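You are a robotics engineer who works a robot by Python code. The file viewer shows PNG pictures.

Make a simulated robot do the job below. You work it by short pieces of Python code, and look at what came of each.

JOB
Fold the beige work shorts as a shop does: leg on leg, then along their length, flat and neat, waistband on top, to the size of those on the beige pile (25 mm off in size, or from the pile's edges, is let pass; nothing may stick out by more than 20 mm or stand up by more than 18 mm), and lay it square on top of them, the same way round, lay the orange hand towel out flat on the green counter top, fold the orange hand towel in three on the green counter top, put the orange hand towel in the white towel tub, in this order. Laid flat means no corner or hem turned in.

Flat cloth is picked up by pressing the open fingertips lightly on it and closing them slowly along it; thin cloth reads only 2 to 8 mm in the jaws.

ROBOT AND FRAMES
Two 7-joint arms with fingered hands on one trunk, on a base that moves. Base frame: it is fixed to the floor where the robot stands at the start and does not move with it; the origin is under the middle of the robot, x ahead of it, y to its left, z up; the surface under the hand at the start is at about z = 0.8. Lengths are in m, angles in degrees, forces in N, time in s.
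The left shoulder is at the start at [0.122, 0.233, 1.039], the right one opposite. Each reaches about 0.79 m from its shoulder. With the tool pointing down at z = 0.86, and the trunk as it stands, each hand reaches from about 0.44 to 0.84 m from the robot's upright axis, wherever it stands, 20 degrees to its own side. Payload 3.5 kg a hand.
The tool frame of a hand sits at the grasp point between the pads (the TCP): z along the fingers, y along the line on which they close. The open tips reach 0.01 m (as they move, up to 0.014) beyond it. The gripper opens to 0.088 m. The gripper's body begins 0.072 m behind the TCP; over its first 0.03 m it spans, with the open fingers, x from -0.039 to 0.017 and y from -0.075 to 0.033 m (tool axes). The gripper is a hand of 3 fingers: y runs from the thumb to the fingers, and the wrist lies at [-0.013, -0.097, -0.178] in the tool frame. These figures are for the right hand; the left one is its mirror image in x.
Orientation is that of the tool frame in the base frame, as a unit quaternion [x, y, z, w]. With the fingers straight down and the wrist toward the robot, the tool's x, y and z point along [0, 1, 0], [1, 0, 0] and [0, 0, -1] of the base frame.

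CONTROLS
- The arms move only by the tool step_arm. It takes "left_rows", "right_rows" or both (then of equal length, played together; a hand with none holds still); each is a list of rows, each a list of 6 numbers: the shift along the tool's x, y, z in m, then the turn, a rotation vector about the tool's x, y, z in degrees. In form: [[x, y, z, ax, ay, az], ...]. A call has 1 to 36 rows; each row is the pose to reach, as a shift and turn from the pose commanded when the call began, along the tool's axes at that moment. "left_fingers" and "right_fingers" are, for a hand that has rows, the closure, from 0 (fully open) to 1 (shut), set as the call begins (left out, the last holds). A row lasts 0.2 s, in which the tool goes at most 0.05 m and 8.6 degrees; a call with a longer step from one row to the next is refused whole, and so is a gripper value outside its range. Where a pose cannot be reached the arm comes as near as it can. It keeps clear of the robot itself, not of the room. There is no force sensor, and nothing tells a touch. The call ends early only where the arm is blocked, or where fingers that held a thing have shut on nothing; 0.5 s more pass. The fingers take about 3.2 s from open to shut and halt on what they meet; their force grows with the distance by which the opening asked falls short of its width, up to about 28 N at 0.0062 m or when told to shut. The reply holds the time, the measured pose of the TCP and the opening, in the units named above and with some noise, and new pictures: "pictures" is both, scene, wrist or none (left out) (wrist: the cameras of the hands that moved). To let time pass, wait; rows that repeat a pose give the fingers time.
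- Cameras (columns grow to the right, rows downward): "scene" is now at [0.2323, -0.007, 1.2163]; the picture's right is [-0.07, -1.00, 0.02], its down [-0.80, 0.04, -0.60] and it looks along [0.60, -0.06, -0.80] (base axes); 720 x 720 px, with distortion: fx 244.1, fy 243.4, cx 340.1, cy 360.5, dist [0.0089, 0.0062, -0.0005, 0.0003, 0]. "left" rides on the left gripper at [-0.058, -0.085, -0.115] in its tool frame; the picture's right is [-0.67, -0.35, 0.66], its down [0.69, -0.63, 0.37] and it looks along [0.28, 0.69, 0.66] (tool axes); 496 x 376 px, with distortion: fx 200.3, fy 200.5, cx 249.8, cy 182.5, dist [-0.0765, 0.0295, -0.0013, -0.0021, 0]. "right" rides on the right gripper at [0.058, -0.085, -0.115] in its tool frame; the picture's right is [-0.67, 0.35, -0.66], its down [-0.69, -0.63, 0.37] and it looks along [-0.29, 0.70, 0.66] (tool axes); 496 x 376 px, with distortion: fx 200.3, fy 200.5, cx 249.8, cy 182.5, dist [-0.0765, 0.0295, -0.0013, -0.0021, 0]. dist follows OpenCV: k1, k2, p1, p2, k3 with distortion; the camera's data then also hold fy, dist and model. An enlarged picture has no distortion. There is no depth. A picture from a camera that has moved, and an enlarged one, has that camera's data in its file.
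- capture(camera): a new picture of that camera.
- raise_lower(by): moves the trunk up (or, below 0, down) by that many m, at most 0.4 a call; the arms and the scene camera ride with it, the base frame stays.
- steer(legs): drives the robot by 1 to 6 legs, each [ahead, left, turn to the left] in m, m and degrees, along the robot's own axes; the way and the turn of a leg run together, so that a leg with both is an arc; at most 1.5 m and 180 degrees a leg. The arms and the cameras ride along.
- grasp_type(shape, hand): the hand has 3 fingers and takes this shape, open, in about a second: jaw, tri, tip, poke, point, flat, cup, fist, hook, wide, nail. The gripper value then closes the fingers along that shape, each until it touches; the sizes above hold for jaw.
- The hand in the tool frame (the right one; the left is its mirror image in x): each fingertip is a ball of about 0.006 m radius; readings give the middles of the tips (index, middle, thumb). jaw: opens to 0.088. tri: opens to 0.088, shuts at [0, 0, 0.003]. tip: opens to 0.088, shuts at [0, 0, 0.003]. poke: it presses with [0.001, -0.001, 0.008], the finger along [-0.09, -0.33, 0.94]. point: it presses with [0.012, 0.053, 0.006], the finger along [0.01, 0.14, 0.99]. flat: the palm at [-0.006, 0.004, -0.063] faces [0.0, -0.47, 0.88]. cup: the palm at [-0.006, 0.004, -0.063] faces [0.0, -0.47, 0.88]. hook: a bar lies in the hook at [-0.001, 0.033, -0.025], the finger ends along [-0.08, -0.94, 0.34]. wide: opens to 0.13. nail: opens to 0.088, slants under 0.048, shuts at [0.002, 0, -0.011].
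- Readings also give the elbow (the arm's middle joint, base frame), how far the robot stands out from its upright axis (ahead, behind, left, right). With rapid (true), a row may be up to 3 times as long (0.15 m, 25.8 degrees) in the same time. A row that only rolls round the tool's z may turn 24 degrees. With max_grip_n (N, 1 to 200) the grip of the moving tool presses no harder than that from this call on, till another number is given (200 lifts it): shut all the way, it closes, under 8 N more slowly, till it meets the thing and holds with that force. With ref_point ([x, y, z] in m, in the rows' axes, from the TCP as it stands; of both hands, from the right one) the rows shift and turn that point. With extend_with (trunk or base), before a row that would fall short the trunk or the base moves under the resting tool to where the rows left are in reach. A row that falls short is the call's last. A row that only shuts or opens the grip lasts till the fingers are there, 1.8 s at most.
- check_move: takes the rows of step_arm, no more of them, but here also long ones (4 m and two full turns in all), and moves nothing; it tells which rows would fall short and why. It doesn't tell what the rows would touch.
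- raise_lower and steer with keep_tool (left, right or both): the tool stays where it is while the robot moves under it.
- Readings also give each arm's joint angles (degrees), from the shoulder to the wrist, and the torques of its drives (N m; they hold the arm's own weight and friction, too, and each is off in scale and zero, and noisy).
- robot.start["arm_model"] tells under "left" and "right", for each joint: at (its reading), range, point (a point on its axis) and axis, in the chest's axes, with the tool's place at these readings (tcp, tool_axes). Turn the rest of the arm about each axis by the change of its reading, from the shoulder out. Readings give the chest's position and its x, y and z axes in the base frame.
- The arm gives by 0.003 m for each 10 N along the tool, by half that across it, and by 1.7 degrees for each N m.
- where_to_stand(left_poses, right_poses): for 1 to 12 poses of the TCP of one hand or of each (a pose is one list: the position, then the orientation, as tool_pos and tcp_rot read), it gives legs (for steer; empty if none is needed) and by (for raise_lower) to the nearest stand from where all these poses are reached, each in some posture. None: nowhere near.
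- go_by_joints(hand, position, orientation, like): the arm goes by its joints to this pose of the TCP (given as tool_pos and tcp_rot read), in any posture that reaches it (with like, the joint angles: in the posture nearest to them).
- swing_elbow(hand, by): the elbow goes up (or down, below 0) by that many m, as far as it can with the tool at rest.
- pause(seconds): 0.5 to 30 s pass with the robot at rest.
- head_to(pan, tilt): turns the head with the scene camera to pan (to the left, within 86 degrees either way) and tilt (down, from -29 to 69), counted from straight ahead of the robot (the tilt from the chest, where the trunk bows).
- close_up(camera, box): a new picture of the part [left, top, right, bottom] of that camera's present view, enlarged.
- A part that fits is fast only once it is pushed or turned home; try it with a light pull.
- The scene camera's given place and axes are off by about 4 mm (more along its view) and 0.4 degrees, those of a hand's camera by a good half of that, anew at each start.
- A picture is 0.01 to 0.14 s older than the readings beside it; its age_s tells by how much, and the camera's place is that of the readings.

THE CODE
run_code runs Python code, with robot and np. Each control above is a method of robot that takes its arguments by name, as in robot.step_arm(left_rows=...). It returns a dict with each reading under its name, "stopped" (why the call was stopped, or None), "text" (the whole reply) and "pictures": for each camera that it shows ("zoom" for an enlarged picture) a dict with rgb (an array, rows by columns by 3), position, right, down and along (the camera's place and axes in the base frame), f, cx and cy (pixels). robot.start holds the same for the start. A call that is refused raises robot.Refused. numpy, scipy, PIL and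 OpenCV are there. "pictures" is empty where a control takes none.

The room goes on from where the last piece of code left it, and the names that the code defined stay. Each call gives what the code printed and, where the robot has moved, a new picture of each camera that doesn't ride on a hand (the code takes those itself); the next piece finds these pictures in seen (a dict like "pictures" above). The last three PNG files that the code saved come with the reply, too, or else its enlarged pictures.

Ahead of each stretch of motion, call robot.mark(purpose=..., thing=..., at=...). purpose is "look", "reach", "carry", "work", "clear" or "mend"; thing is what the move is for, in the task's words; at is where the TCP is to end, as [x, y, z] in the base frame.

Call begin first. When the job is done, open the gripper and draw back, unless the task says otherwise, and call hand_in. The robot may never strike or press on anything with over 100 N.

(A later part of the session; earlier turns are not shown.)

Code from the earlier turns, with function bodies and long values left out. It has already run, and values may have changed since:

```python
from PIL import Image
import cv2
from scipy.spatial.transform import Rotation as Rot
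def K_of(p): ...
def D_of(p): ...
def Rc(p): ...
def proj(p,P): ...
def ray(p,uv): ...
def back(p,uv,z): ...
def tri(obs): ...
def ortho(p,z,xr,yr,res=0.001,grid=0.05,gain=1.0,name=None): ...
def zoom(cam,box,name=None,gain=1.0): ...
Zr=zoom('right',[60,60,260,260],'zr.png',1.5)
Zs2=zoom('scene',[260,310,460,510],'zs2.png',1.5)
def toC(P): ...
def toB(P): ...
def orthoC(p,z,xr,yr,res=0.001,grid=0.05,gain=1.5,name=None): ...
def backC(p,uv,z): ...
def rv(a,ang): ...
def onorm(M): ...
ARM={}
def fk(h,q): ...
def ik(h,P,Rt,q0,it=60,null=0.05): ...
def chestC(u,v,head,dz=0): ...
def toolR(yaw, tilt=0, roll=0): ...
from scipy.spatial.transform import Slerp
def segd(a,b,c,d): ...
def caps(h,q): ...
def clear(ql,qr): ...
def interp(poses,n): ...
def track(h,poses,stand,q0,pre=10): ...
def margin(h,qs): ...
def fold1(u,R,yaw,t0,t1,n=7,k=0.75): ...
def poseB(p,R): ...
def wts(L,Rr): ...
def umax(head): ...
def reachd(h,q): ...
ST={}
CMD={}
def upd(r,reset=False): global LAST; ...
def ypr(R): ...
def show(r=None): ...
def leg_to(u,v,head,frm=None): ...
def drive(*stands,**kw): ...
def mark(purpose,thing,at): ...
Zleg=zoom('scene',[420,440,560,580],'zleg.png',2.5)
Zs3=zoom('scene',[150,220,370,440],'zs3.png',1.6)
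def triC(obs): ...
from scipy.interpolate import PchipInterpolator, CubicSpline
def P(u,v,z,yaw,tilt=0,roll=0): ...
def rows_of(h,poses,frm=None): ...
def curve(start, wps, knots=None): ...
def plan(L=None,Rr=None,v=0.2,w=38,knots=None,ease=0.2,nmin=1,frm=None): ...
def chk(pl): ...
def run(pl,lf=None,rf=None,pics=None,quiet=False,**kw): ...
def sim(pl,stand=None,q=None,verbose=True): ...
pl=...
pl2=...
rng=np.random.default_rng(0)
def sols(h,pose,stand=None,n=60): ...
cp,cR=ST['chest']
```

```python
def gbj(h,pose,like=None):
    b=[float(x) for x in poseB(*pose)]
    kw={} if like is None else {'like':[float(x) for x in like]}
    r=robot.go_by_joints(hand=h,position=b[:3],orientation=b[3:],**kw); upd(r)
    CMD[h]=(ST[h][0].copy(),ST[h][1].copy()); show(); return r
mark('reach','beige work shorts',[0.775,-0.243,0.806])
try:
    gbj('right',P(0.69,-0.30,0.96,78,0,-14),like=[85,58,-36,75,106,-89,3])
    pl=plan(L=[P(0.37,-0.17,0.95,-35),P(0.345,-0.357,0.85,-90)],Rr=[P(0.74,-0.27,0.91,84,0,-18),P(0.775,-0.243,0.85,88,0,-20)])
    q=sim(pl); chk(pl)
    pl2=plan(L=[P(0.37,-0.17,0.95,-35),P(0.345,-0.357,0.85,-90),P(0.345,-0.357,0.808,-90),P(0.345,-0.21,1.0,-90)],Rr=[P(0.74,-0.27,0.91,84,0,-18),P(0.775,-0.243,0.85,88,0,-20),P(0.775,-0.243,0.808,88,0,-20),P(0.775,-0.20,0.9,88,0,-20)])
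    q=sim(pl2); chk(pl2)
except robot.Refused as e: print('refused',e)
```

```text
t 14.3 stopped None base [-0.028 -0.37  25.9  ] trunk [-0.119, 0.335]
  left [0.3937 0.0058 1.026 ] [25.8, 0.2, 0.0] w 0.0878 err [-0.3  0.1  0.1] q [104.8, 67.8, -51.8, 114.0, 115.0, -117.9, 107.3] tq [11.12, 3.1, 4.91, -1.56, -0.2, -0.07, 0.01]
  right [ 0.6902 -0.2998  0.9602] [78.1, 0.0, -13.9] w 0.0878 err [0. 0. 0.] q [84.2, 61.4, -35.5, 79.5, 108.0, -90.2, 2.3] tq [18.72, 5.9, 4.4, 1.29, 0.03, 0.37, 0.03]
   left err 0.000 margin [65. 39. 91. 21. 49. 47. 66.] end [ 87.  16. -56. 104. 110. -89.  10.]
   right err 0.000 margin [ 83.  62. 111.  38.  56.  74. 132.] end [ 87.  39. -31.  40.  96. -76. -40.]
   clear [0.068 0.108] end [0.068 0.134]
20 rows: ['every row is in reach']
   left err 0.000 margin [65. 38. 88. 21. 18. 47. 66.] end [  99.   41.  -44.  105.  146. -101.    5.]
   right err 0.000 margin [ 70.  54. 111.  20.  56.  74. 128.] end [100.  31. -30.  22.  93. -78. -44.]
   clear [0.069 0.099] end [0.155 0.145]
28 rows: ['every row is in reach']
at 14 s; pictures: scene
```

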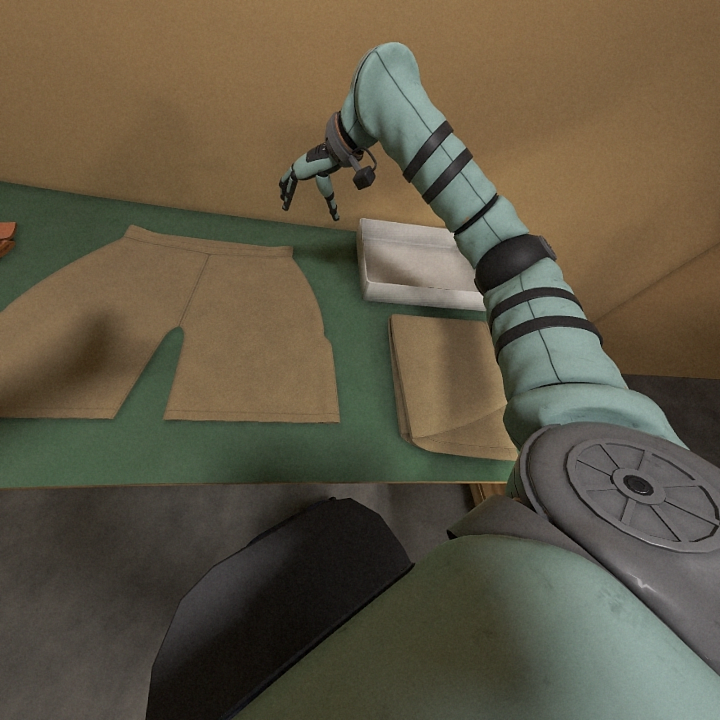

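```python
mark('reach','beige work shorts',[0.345,-0.357,0.806])
pl=plan(L=[P(0.37,-0.17,0.95,-35),P(0.345,-0.357,0.845,-90)],Rr=[P(0.74,-0.27,0.91,84,0,-18),P(0.775,-0.243,0.845,88,0,-20)])
r=run(pl,lf=0.42,rf=0.5,pics='wrist')
print(r['left_fingertips'],r['right_fingertips'])
WL=r['pictures']['left'];WR=r['pictures']['right']
def save(p,name,gain=1.5,scale=2):
    im=np.clip(p['rgb']*float(gain),0,255).astype(np.uint8)
    if scale!=1: im=cv2.resize(im,None,fx=scale,fy=scale,interpolation=cv2.INTER_CUBIC)
    Image.fromarray(im).save(name)
save(WL,'wl.png');save(WR,'wr.png')
a=orthoC(WL,0.804,(0.25,0.5),(-0.5,-0.25),res=0.0005,grid=0.02);b=orthoC(WR,0.806,(0.65,0.9),(-0.35,-0.1),res=0.0005,grid=0.02)
Image.fromarray(np.hstack([a,b])).save('o0.png')
```

```text
t 19.4 stopped None base [-0.028 -0.37  25.9  ] trunk [-0.119, 0.335]
  left [ 0.3442 -0.3572  0.8463] [-90.2, -0.0, -0.1] w 0.0492 err [-0.8 -0.2  1.3] q [82.5, 12.2, -51.8, 103.9, 109.0, -96.9, 11.7] tq [12.14, 0.77, 4.84, 1.49, 0.25, 0.32, -0.02]
  right [ 0.7748 -0.2432  0.8444] [87.7, -0.1, -19.8] w 0.0433 err [-0.2 -0.2 -0.6] q [86.4, 39.7, -34.0, 41.1, 97.3, -74.6, -39.4] tq [21.84, 6.39, 2.86, 2.85, 0.12, 0.51, -0.03]
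[[-0.0055, 0.0316, 0.0031], [0.0094, 0.0309, 0.003], [0.0003, -0.032, 0.0027]] [[0.0054, 0.0281, 0.0031], [-0.0088, 0.0285, 0.0037], [-0.0002, -0.0286, 0.0017]]
at 19 s; pictures: scene, wl.png, wr.png, o0.png
```

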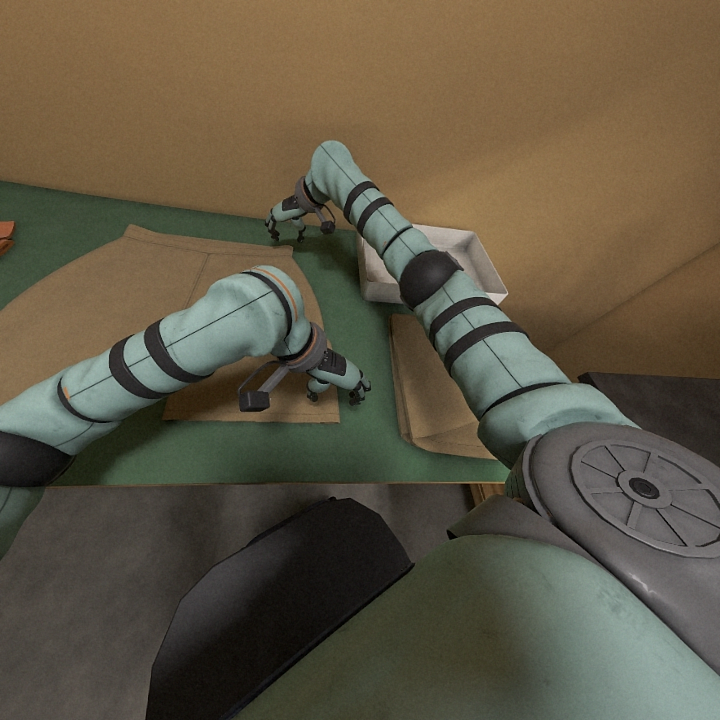

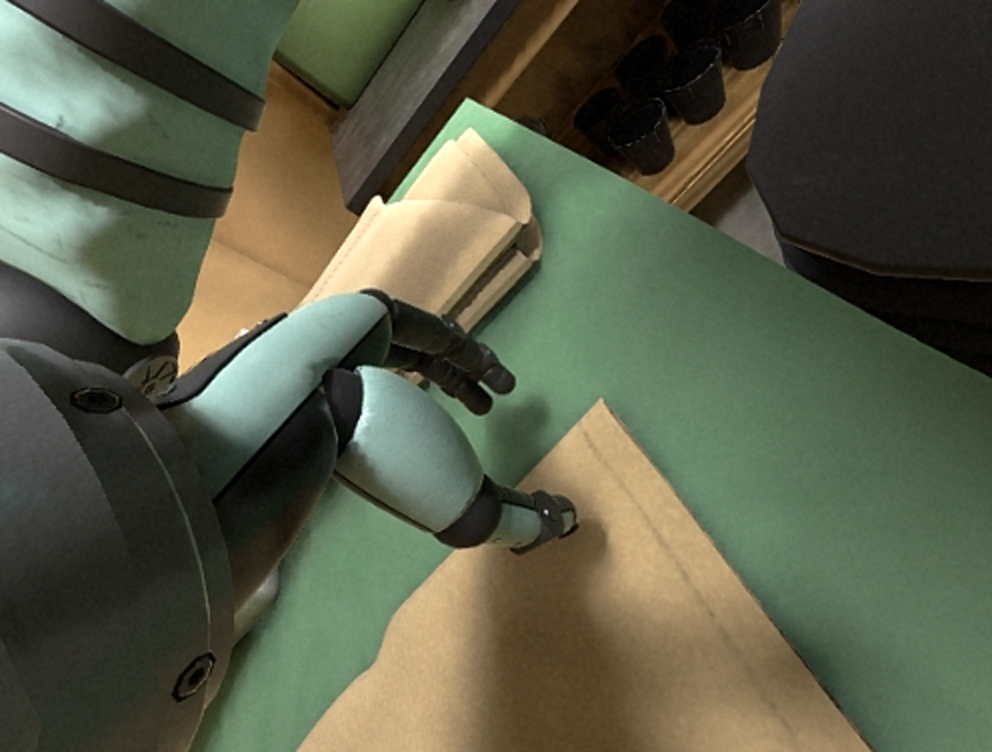

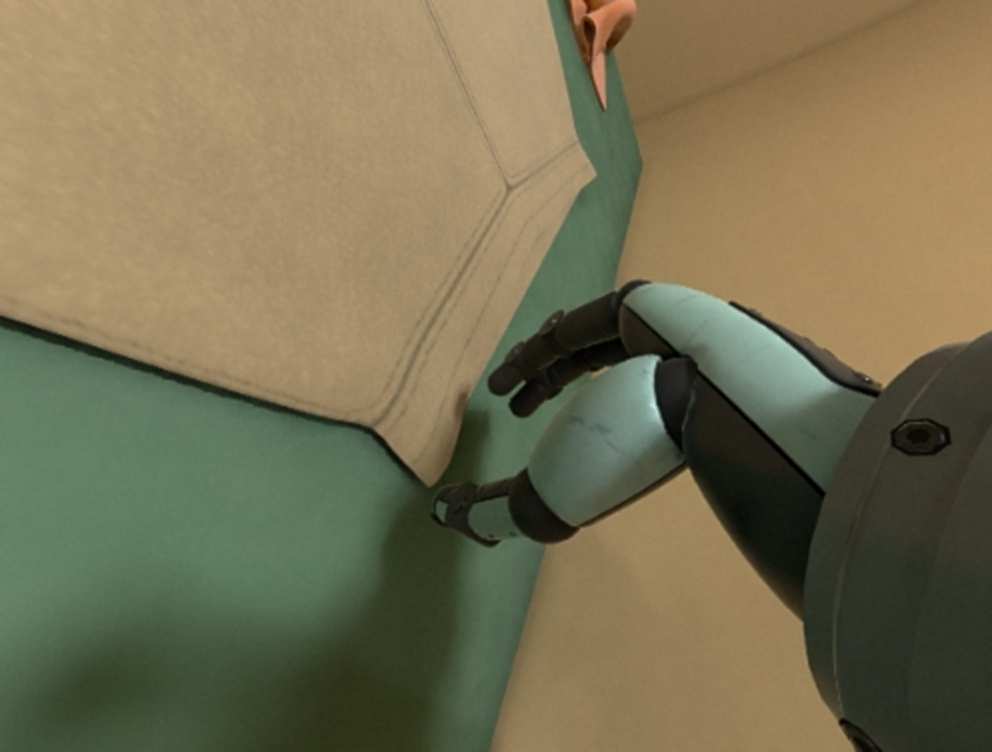

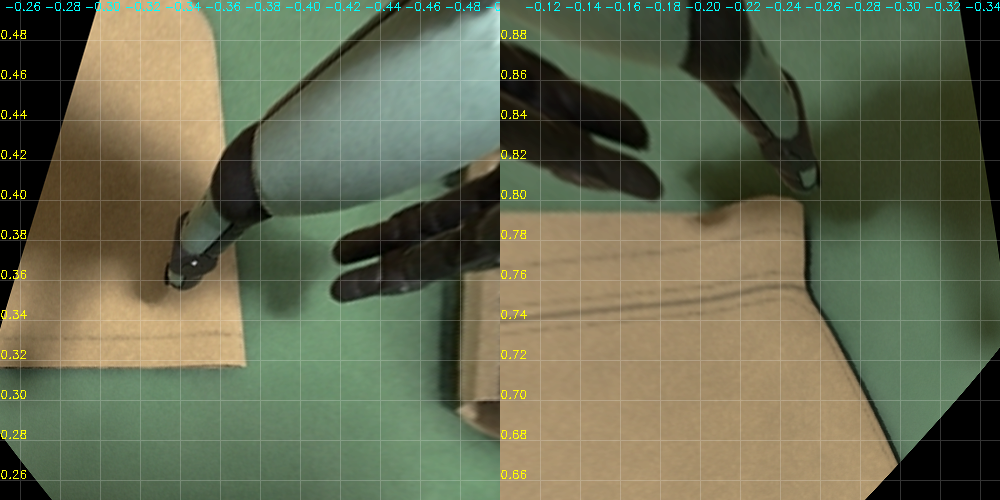

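```python
S4=seen['scene']
h2=lambda x,y:((x+0.5)/2-0.5,(y+0.5)/2-0.5)
print('hem out',triC([(WL,h2(602,398)),(Zs3,(619,661)),(Zs2,(685,325))]))
print('band R',triC([(WR,h2(372,428)),(Zs3,(463,118)),(Zr,(388,290))]))
print('seam',triC([(WR,h2(510,187)),(Zs3,(192,111)),(Zr,(291,181))]))
print('counter corner',backC(WL,[h2(468,98)],0.8))
# tips in the hand pictures
for h,W in(('left',WL),('right',WR)):
    p,R=ST[h]; print(h,(proj(W,toB(p+np.array(LAST[h+'_fingertips'])@R.T))*2).round(0).tolist())
# bench
print('bench top corner',triC([(WL,h2(352,213)),(S4,(578,377))]))
for z in (0.7,0.8,0.9): print(z,backC(WL,[h2(352,213),h2(515,0),h2(335,150)],z).round(2).tolist(),backC(S4,[(578,377),(595,392),(719,380)],z).round(2).tolist())
for z in (0.1,0.2,0.3): print(z,backC(WL,[h2(690,210),h2(750,160)],z).round(2).tolist(),backC(Zleg,[(258,225),(290,345)],z).round(2).tolist())
zoom('scene',[540,330,720,510],'zb.png',2.5)
zoom('left',[130,0,400,150],'zl.png',2.2);
```

```text
hem out (array([ 0.317 , -0.3704,  0.8085]), [[-1.7, -0.2], [-0.8, 1.0], [-0.6, 1.3]])
band R (array([ 0.7554, -0.2546,  0.8107]), [[2.2, 1.3], [0.3, -1.2], [-1.6, 1.1]])
seam (array([ 0.7322, -0.0544,  0.8083]), [[-0.4, 0.4], [-2.5, -2.1], [-0.1, 1.1]])
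counter corner [[ 0.2262 -0.7892  0.8   ]]
left [[501.0, 376.0], [479.0, 400.0], [555.0, 512.0]]
right [[493.0, 383.0], [514.0, 404.0], [447.0, 504.0]]
bench top corner (array([ 0.45  , -0.9326,  0.7898]), [[0.7, -0.4], [-0.3, -1.1]])
0.7 [[0.54, -1.29, 0.7], [-0.02, -1.25, 0.7], [0.55, -1.96, 0.7]] [[0.5, -1.06, 0.7], [0.46, -1.09, 0.7], [0.52, -1.53, 0.7]]
0.8 [[0.44, -0.9, 0.8], [0.1, -0.87, 0.8], [0.45, -1.31, 0.8]] [[0.44, -0.92, 0.8], [0.4, -0.94, 0.8], [0.45, -1.29, 0.8]]
0.9 [[0.35, -0.51, 0.9], [0.22, -0.5, 0.9], [0.35, -0.66, 0.9]] [[0.38, -0.77, 0.9], [0.35, -0.78, 0.9], [0.39, -1.05, 0.9]]
0.1 [[-0.04, -1.07, 0.1], [-0.22, -1.04, 0.1]] [[0.3, -1.04, 0.1], [0.21, -1.04, 0.1]]
0.2 [[-0.0, -0.98, 0.2], [-0.16, -0.95, 0.2]] [[0.29, -0.98, 0.2], [0.21, -0.98, 0.2]]
0.3 [[0.03, -0.88, 0.3], [-0.1, -0.86, 0.3]] [[0.28, -0.91, 0.3], [0.2, -0.91, 0.3]]
at 19 s; pictures: zb.png, zl.png
```

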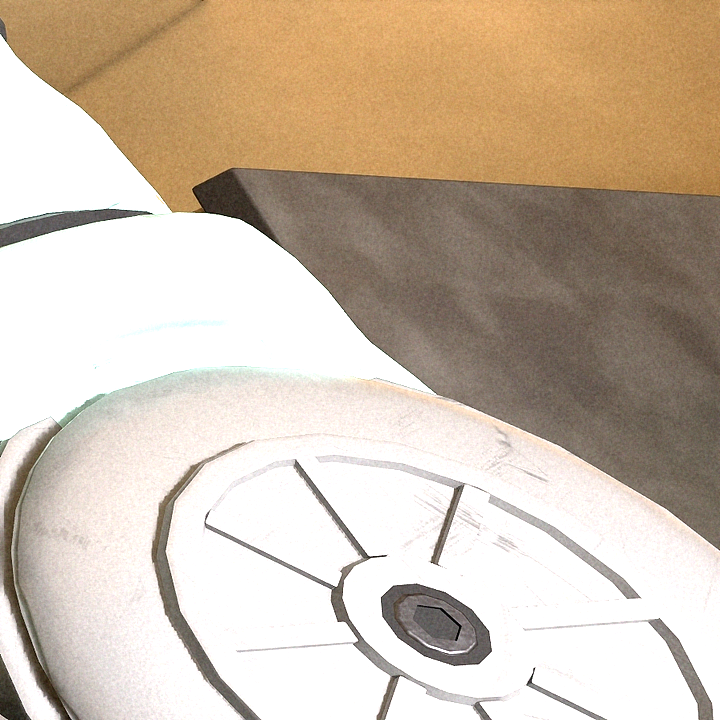

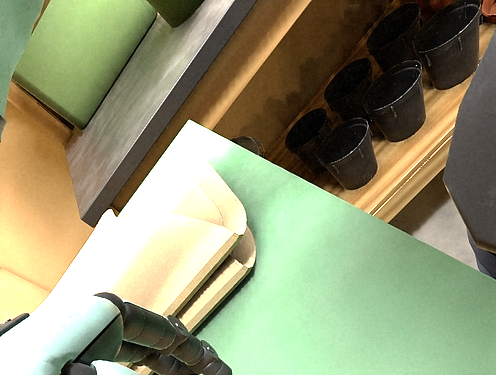

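```python
pl=plan(L=[P(0.341,-0.361,0.8085,-90)],Rr=[P(0.772,-0.243,0.8095,88,0,-20)],v=0.06,ease=0.3)
r=run(pl,pics='wrist')
print(r['left_fingertips'],r['right_fingertips'])
def tipzoom(h,half=70,gain=1.5):
    c=proj(robot.capture(camera=h)['pictures'][h],toB(ST[h][0]))[0]
    z=zoom(h,[int(c[0]-half*1.32),int(c[1]-half),int(c[0]+half*1.32),int(c[1]+half)])
    return z
def both_tips(half=60,gain=1.5,name='tips.png'):
    global TZ
    TZ={h:tipzoom(h,half) for h in('left','right')}
    ims=[cv2.resize(TZ[h]['rgb'],(620,470),interpolation=cv2.INTER_CUBIC) for h in('left','right')]
    Image.fromarray(np.clip(np.hstack(ims)*float(gain),0,255).astype(np.uint8)).save(name)
both_tips()
```

```text
t 20.9 stopped None base [-0.028 -0.37  25.9  ] trunk [-0.119, 0.335]
  left [ 0.3394 -0.3611  0.8112] [-90.2, 0.1, -0.1] w 0.05 err [-1.6 -0.1  2.7] q [77.9, 11.4, -54.4, 103.7, 104.0, -94.8, 8.8] tq [11.51, 0.07, 4.1, 1.71, 0.27, 0.11, 0.06]
  right [ 0.7716 -0.2426  0.8124] [87.8, -0.5, -20.0] w 0.0433 err [-0.4  0.4  2.9] q [83.2, 38.5, -33.6, 41.1, 95.7, -70.8, -42.1] tq [16.31, 5.39, 1.29, 1.85, -0.14, -0.6, -0.02]
[[-0.0055, 0.0316, 0.0031], [0.0094, 0.0309, 0.003], [0.0003, -0.032, 0.0027]] [[0.0039, 0.0271, 0.0032], [-0.0088, 0.0285, 0.0037], [-0.0002, -0.0286, 0.0017]]
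at 21 s; pictures: scene, tips.png
```

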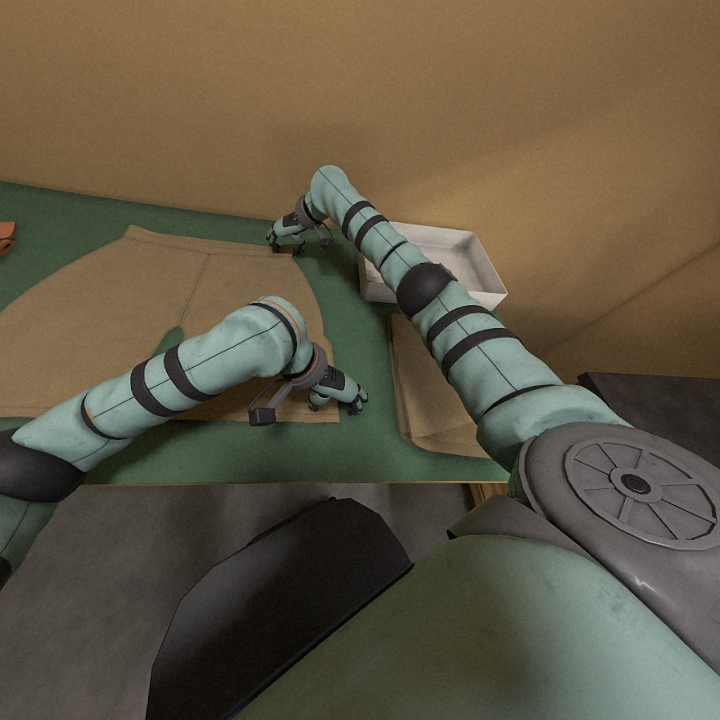

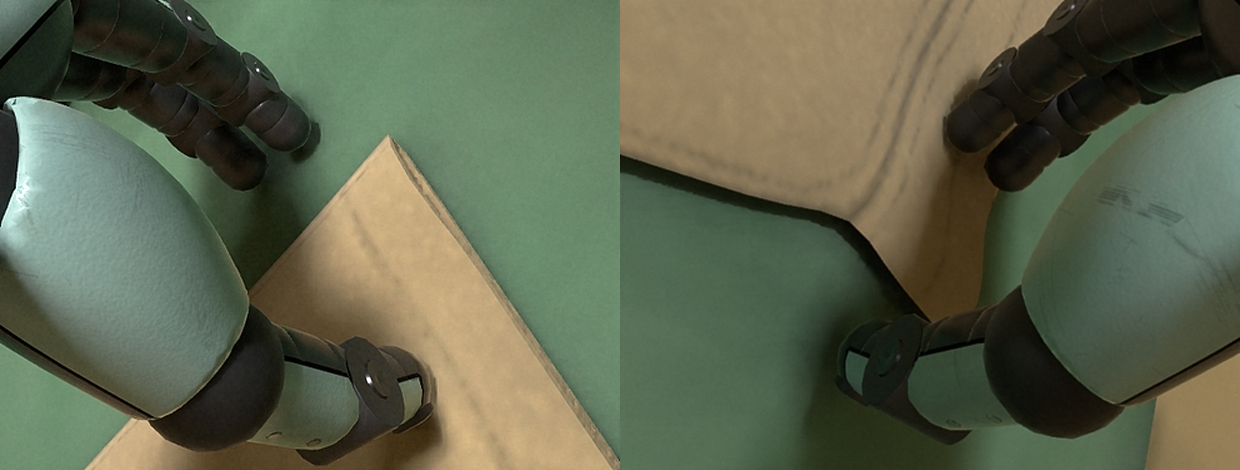

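```python
def pinch_plan(specs,n=8,hold=3):
    # specs: hand -> (start pose for touch, shift vector)
    pl={}
    for h,(pose,sh) in specs.items():
        pl[h]=[(pose[0]+np.array(sh)*min(1,(i+1)/n),pose[1]) for i in range(n+hold)]
    return pl
pl=pinch_plan({'left':(P(0.341,-0.361,0.8075,-90,2.5),(0,0.018,0)),'right':(P(0.772,-0.243,0.809,88,-4.5,-20),(0,0.016,0))})
r=run(pl,lf=1,rf=1)
print(r['left_fingertips'],r['right_fingertips'])
both_tips()
```

```text
t 23.6 stopped None base [-0.029 -0.37  25.9  ] trunk [-0.119, 0.335]
  left [ 0.3388 -0.3435  0.8113] [-90.1, 2.5, -0.1] w 0.0 err [-2.2 -0.5  3.8] q [79.1, 13.9, -54.9, 104.7, 106.0, -96.3, 9.7] tq [9.5, 0.78, 2.88, 1.4, 0.1, 0.04, -0.06]
  right [ 0.7703 -0.2266  0.8134] [87.8, -4.9, -20.0] w 0.0 err [-1.7  0.4  4.4] q [82.6, 37.1, -31.6, 40.2, 96.5, -67.3, -44.8] tq [15.83, 5.35, 1.12, 0.81, -0.39, -0.5, -0.18]
[[-0.0061, 0.002, 0.0031], [0.0093, 0.003, 0.0036], [0.0011, -0.0107, 0.0032]] [[0.0057, 0.0033, 0.0036], [-0.0088, 0.0019, 0.004], [-0.0009, -0.009, 0.0026]]
at 24 s; pictures: scene, tips.png
```

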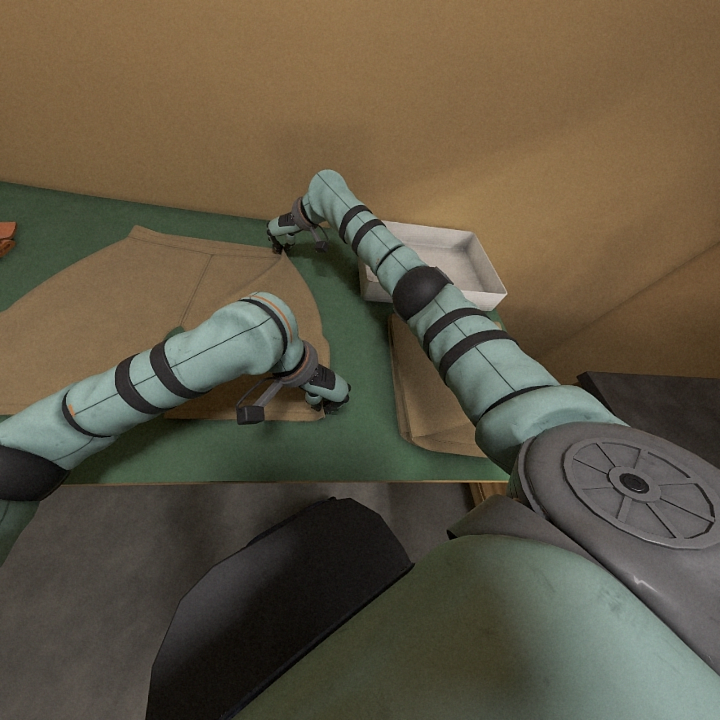

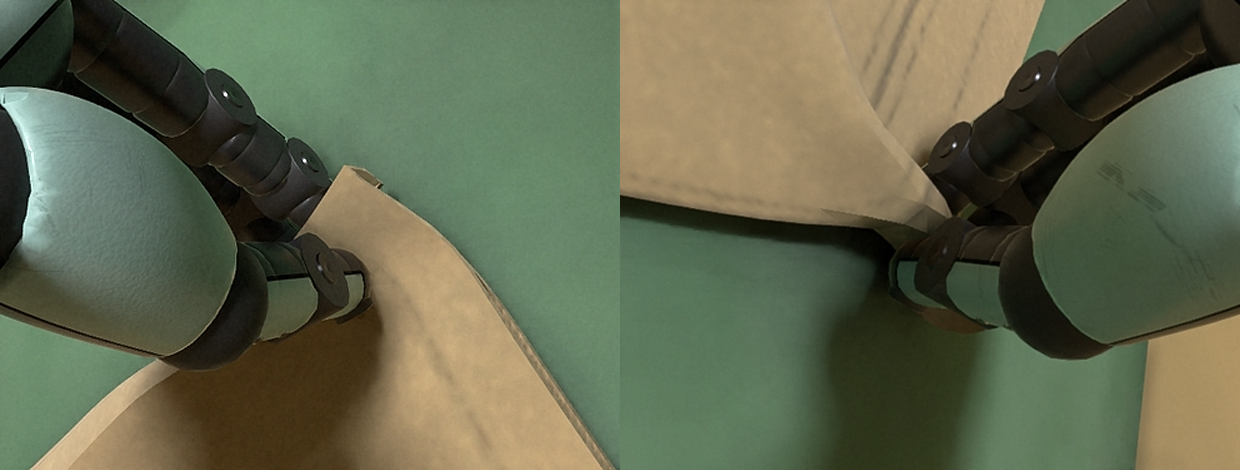

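```python
mark('work','beige work shorts',[0.341,0.22,0.82])
pl=plan(L=[P(0.341,-0.333,0.875,-90,0)],Rr=[P(0.772,-0.219,0.852,88,0,-20)],v=0.07,ease=0.25)
r=run(pl)
print(r['left_fingertips'],r['right_fingertips'])
both_tips(half=90)
S5=robot.capture(camera='scene')['pictures']['scene']
orthoC(S5,0.803,(0.15,1.0),(-0.55,0.35),res=0.00125,name='o0.png');
```

```text
t 25.7 stopped None base [-0.029 -0.37  25.9  ] trunk [-0.119, 0.335]
  left [ 0.3402 -0.3328  0.8767] [-90.1, 0.1, -0.0] w 0.0 err [-0.8  0.2  1.7] q [85.8, 17.2, -49.5, 107.3, 115.2, -98.0, 13.8] tq [12.24, 1.37, 4.98, 0.65, 0.43, 0.33, 0.02]
  right [ 0.772  -0.2191  0.852 ] [87.9, -0.3, -20.0] w 0.0 err [ 0.  -0.1  0. ] q [89.4, 36.4, -33.7, 37.4, 95.3, -74.4, -39.4] tq [22.69, 6.86, 2.71, 3.01, 0.0, 0.7, -0.06]
[[-0.0046, 0.0034, 0.004], [0.0095, 0.0036, 0.0048], [0.001, -0.0088, 0.0027]] [[0.0057, 0.0033, 0.0036], [-0.0088, 0.0019, 0.004], [-0.0006, -0.0078, 0.0029]]
at 27 s; pictures: scene, tips.png, o0.png
```

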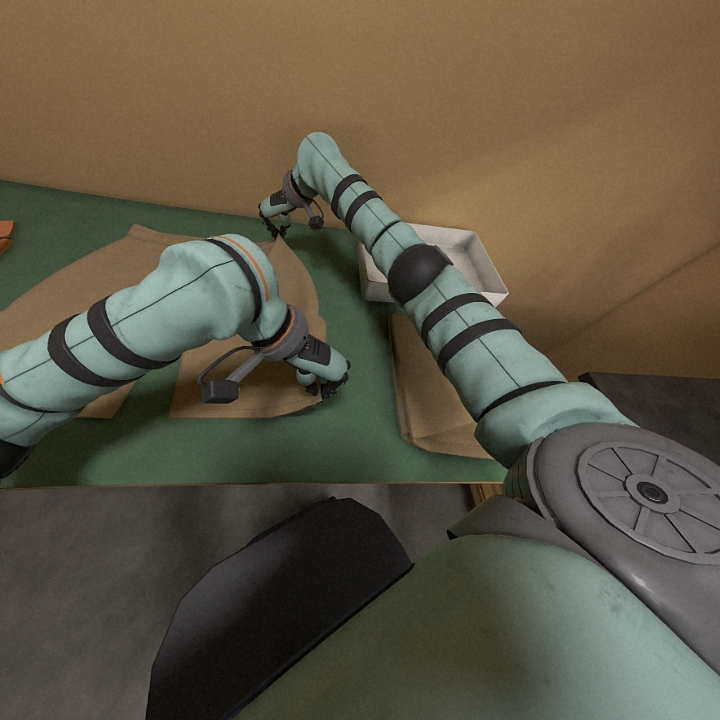

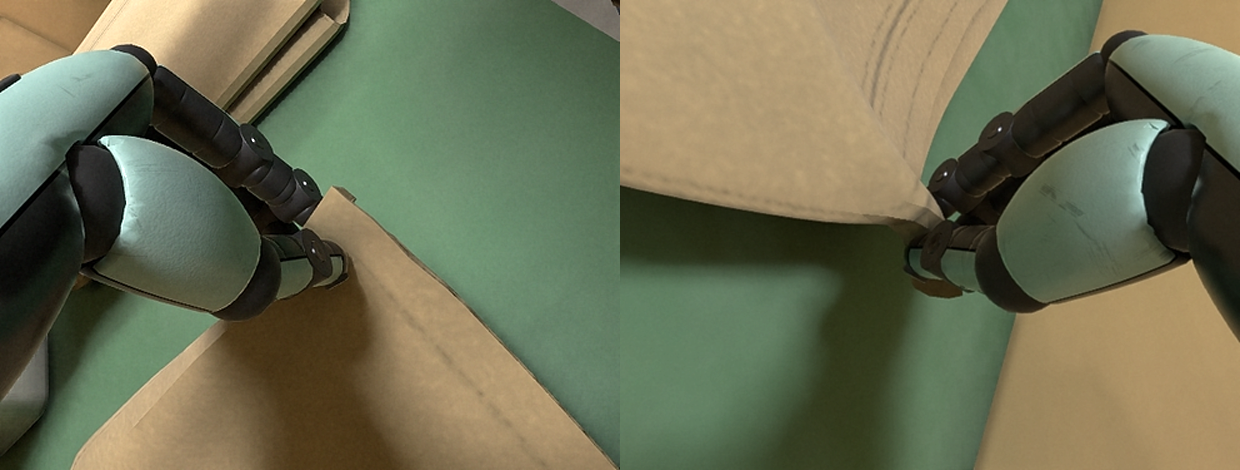

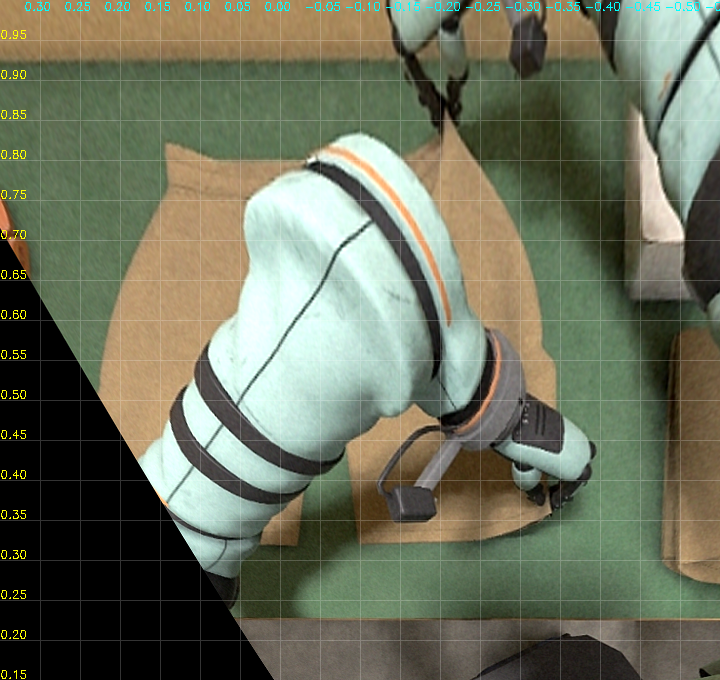

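```python
pl=plan(L=[P(0.341,-0.29,0.955,-90,-3),P(0.341,-0.205,1.0,-90,-8)],Rr=[P(0.772,-0.214,0.868,88,0,-22),P(0.772,-0.205,0.878,86,0,-25)],v=0.15)
q=sim(pl); chk(pl)
for dv in (0.28,0.30):
  frm={h:(pl[h][-1][0]+np.array([0,dv,0]),pl[h][-1][1]) for h in pl}
  for tl,tr,ro,yw in((-20,0,-30,85),(-25,15,-35,85)):
    p2=plan(L=[P(0.341,0.17,0.93,-90,-15),P(0.341,0.228,0.818,-90,tl)],Rr=[P(0.772,0.105,0.855,yw,tr/2,ro),P(0.772,0.118,0.818,yw,tr,ro)],v=0.15,frm=frm)
    print(dv,tl,tr,ro); sim(p2,stand=(-0.029,-0.37+dv,25.9,0),q=q)
```

```text
left err 0.000 margin [ 77.  41.  98.  36.  19.  61. 158.] end [  90.   39.  -34.  107.  145. -103.    6.]
   right err 0.000 margin [ 80.  59. 113.  35.  69.  89. 132.] end [ 90.  37. -34.  44.  89. -73. -33.]
   clear [0.073 0.108] end [0.197 0.155]
8 rows: ['every row is in reach']
0.28 -20 0 -30
   left err 0.000 margin [ 81.  63. 113.  37.  13.  54. 141.] end [  55.   46.  -24.   96.  149. -110.  -31.]
   right err 0.000 margin [ 81.  52. 110.  36.  76.  92. 136.] end [ 87.  29. -37.  38.  77. -59. -36.]
   clear [0.203 0.159] end [0.315 0.264]
0.28 -25 15 -35
   left err 0.000 margin [ 81.  63. 113.  37.  12.  53. 139.] end [  54.   45.  -22.   93.  152. -111.  -33.]
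   right err 0.000 margin [ 74.  46. 103.  23.  76.  92. 134.] end [ 96.  23. -44.  25.  72. -64. -38.]
   clear [0.202 0.159] end [0.283 0.24 ]
0.3 -20 0 -30
   left err 0.000 margin [ 81.  63. 113.  36.  16.  56. 142.] end [  55.   45.  -25.   98.  146. -108.  -30.]
   right err 0.000 margin [ 81.  56. 110.  43.  76.  92. 138.] end [ 84.  33. -37.  45.  78. -60. -34.]
   clear [0.204 0.159] end [0.315 0.272]
0.3 -25 15 -35
   left err 0.000 margin [ 81.  63. 113.  36.  15.  55. 140.] end [  53.   43.  -23.   96.  149. -109.  -32.]
   right err 0.000 margin [ 79.  51. 103.  35.  77.  91. 139.] end [ 91.  28. -44.  37.  72. -68. -33.]
   clear [0.204 0.159] end [0.29 0.26]
at 31 s; pictures: scene
```

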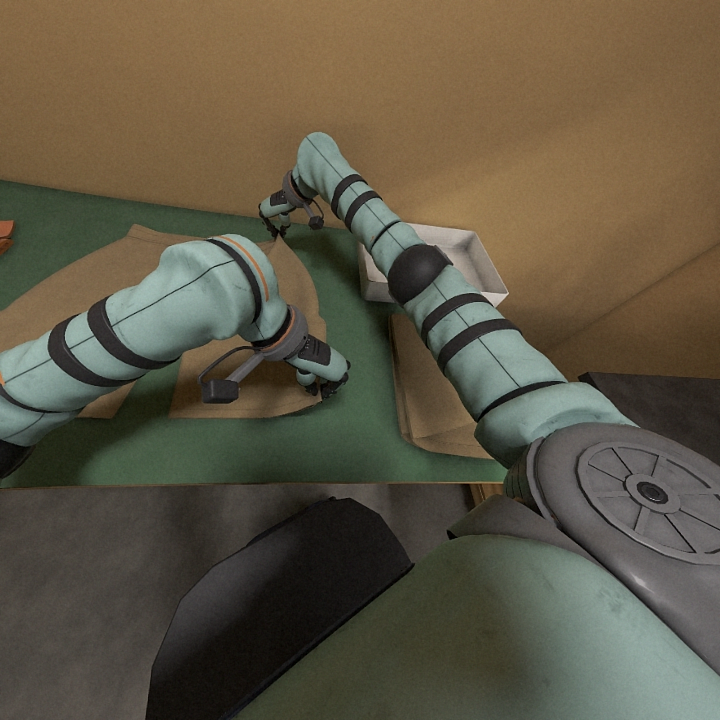

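```python
pl=plan(L=[P(0.341,-0.29,0.95,-90,-3),P(0.341,-0.205,0.992,-90,-8)],Rr=[P(0.772,-0.214,0.866,88,0,-22),P(0.772,-0.205,0.875,86,0,-25)],v=0.15)
r=run(pl)
if not r['stopped']:
    r=drive((-0.029,-0.088,25.9))
    S6=r['pictures']['scene']
    orthoC(S6,0.803,(0.15,1.0),(-0.45,0.45),res=0.00125,name='o0.png')
    a=robot.capture(camera='left')['pictures']['left'];b=robot.capture(camera='right')['pictures']['right']
    Image.fromarray(np.clip(np.hstack([a['rgb'],b['rgb']])*1.5,0,255).astype(np.uint8)).save('w.png')
```

```text
t 37.5 stopped None base [-0.029 -0.37  25.9  ] trunk [-0.119, 0.335]
  left [ 0.3394 -0.2044  0.9932] [-90.0, -7.8, 0.1] w 0.0 err [-1.6  0.6  1.2] q [88.2, 37.5, -32.0, 108.3, 144.0, -105.5, 8.1] tq [13.18, 2.64, 4.55, 0.2, 0.51, 0.41, 0.06]
  right [ 0.7726 -0.2059  0.8743] [85.8, -0.2, -25.1] w 0.0 err [ 0.6 -0.9 -0.7] q [89.2, 38.0, -36.1, 45.2, 89.2, -71.3, -32.3] tq [22.23, 5.93, 3.27, 2.54, -0.09, 0.62, -0.06]
t 40.2 stopped None base [-0.029 -0.09  25.8  ] trunk [-0.119, 0.336]
  left [0.338  0.0778 0.9935] [-89.9, -7.8, 0.1] w 0.0 err [0. 0. 0.] q [88.3, 37.5, -32.0, 108.2, 144.0, -105.5, 8.1] tq [12.84, 3.24, 4.65, 0.77, 0.44, 0.42, 0.11]
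  right [0.7706 0.0777 0.8748] [85.9, -0.0, -25.1] w 0.0 err [0. 0. 0.] q [89.4, 37.9, -36.2, 45.1, 89.2, -71.6, -32.1] tq [22.01, 6.36, 3.17, 2.59, -0.03, 0.67, -0.07]
at 41 s; pictures: scene, o0.png, w.png
```

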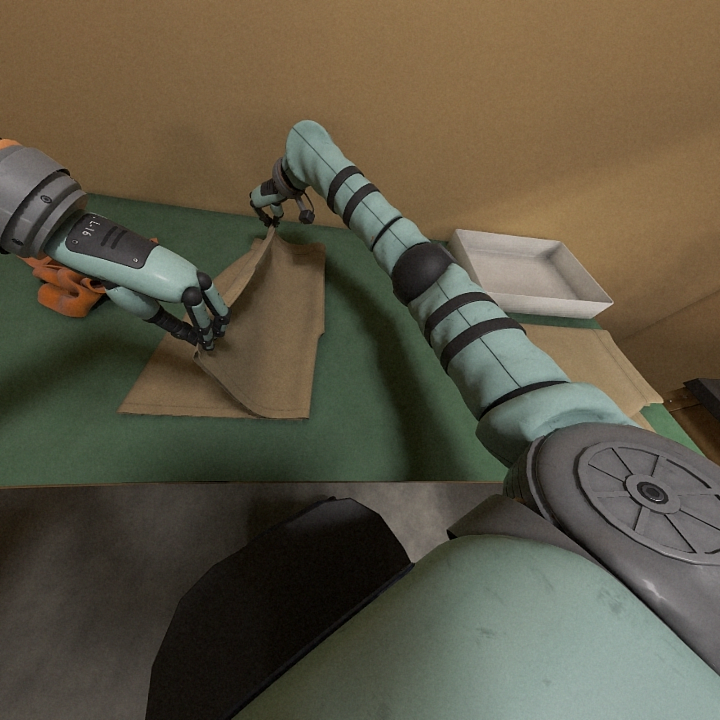

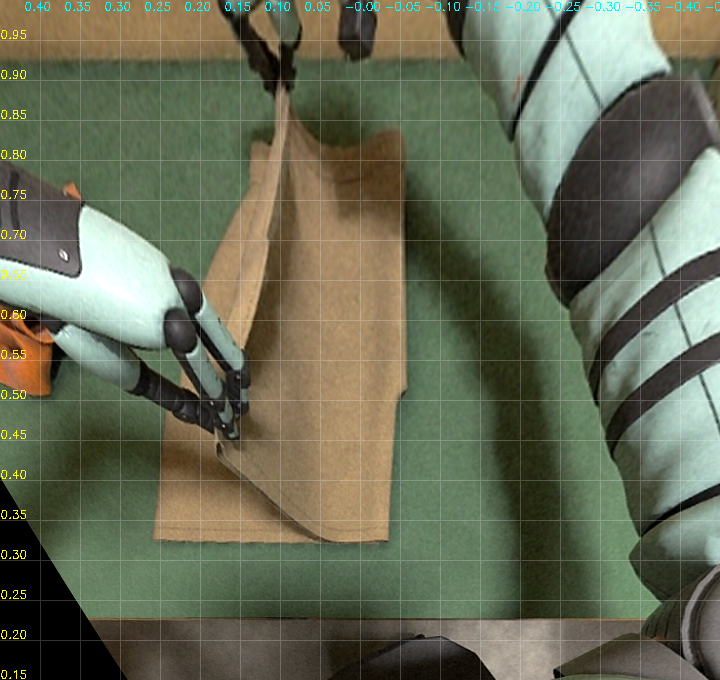

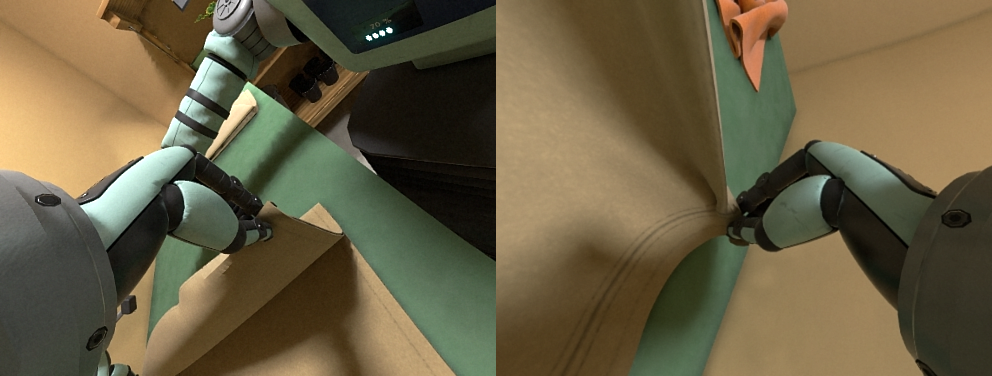

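```python
z6=zoom('scene',[110,200,340,430],'z1.png',1.8)
zoom('left',[130,170,370,376],'z2.png',1.6)
zoom('right',[120,60,330,260],'z3.png',1.6);
```

```text
at 46 s; pictures: z1.png, z2.png, z3.png
```

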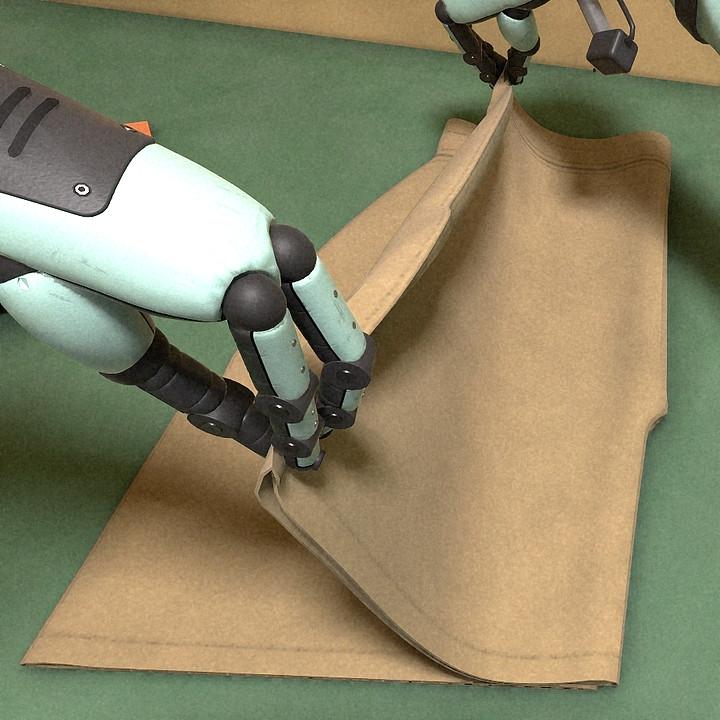

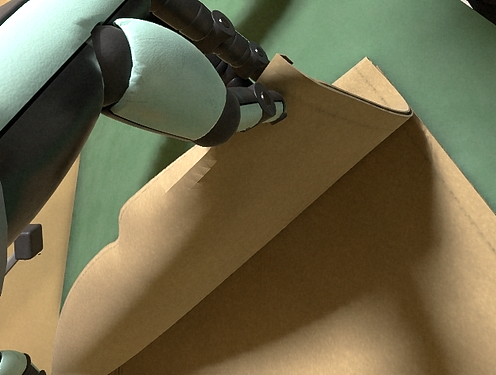

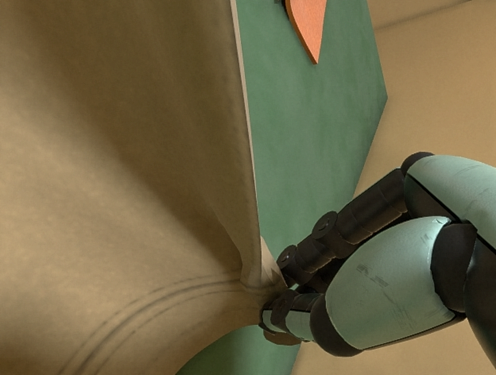

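```python
def lowpts(pl,stand=None,q=None):
    cp,cR=ST['chest']; q=sim(pl,q=q)
    for h in pl:
        print('   ',h,[ (cp+cR@c[1]).round(2).tolist() for c in caps(h,q[h])])
    return q
pl=plan(L=[P(0.345,0.175,0.92,-90,-20),P(0.348,0.226,0.822,-90,-30)],Rr=[P(0.773,0.098,0.853,86,12,-32),P(0.774,0.110,0.821,86,24,-38)],v=0.12,w=25)
lowpts(pl); chk(pl)
```

```text
left err 0.000 margin [ 82.  61. 115.  36.   9.  51. 139.] end [  53.   42.  -20.   90.  155. -113.  -33.]
   right err 0.002 margin [ 68.  40.  99.   9.  75.  92. 125.] end [102.  17. -48.  11.  72. -64. -46.]
   clear [0.202 0.158] end [0.261 0.213]
    left [[0.08, 0.4, 0.85], [0.36, 0.4, 0.93], [0.36, 0.4, 0.93], [0.35, 0.28, 0.88], [0.35, 0.22, 0.83], [0.29, 0.36, 0.88]]
    right [[0.43, -0.07, 1.02], [0.67, 0.09, 1.0], [0.67, 0.09, 1.0], [0.73, 0.12, 0.89], [0.77, 0.11, 0.82], [0.65, 0.06, 0.91]]
13 rows: ['right hand would fall short: row 11, 12, 13 (row 11: the arm is stretched; short by 0.004 m and 1.0 degrees; the last pose is in reach with the trunk moved by -0.1 m; with extend_with the robot looks for a place from which the rows are in reach)']
at 50 s; pictures: scene
```

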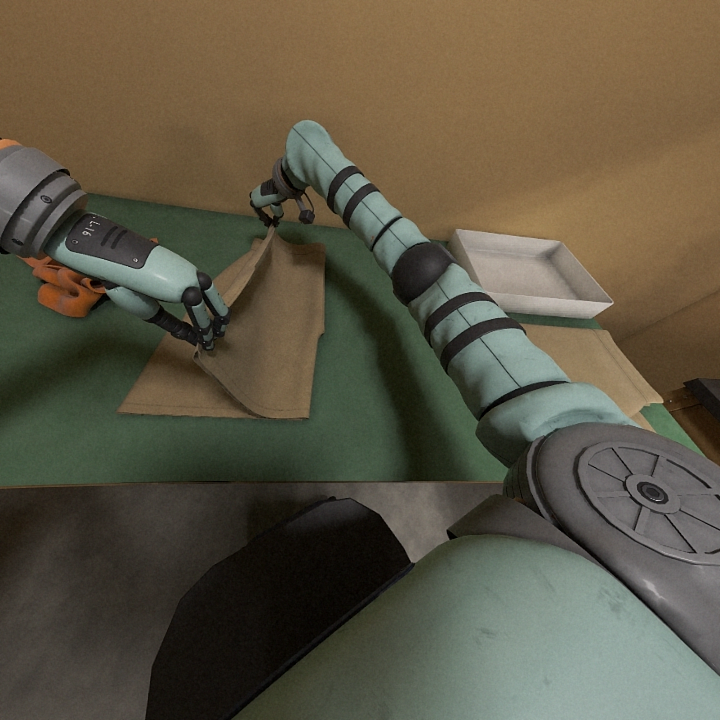

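```python
pl=plan(L=[P(0.345,0.175,0.92,-90,-18),P(0.348,0.226,0.822,-90,-27)],Rr=[P(0.773,0.098,0.853,86,9,-33),P(0.774,0.110,0.821,86,18,-40)],v=0.12,w=25)
rr=robot.check_move(**{h+'_rows':rows_of(h,ps) for h,ps in pl.items()}); print(rr['text'].split('\n')[0])
if 'every row' in rr['text']:
    r=run(pl); print(r['left_elbow'])
    S6=robot.capture(camera='scene')['pictures']['scene']
    orthoC(S6,0.806,(0.25,0.95),(-0.2,0.4),res=0.001,name='o0.png')
    z6=zoom('scene',[100,200,340,440],'z1.png',1.8)
    both_tips(half=90)
```

```text
every row is in reach
t 57.3 stopped None base [-0.029 -0.09  25.8  ] trunk [-0.119, 0.336]
  left [0.3478 0.2266 0.8217] [-89.9, -27.0, -0.3] w 0.0 err [-0.2  0.6 -0.3] q [53.7, 41.0, -18.7, 91.0, 152.6, -115.3, -30.1] tq [11.02, 5.62, 4.03, 2.44, 0.41, 0.18, 0.04]
  right [0.774  0.1109 0.8211] [85.9, 18.1, -40.1] w 0.0 err [0.  0.9 0.1] q [93.1, 26.9, -48.5, 35.3, 69.7, -64.8, -34.5] tq [22.94, 5.14, 2.55, 1.92, -0.13, 0.39, -0.08]
[0.181, 0.364, 0.854]
at 57 s; pictures: scene, o0.png, z1.png, tips.png
```

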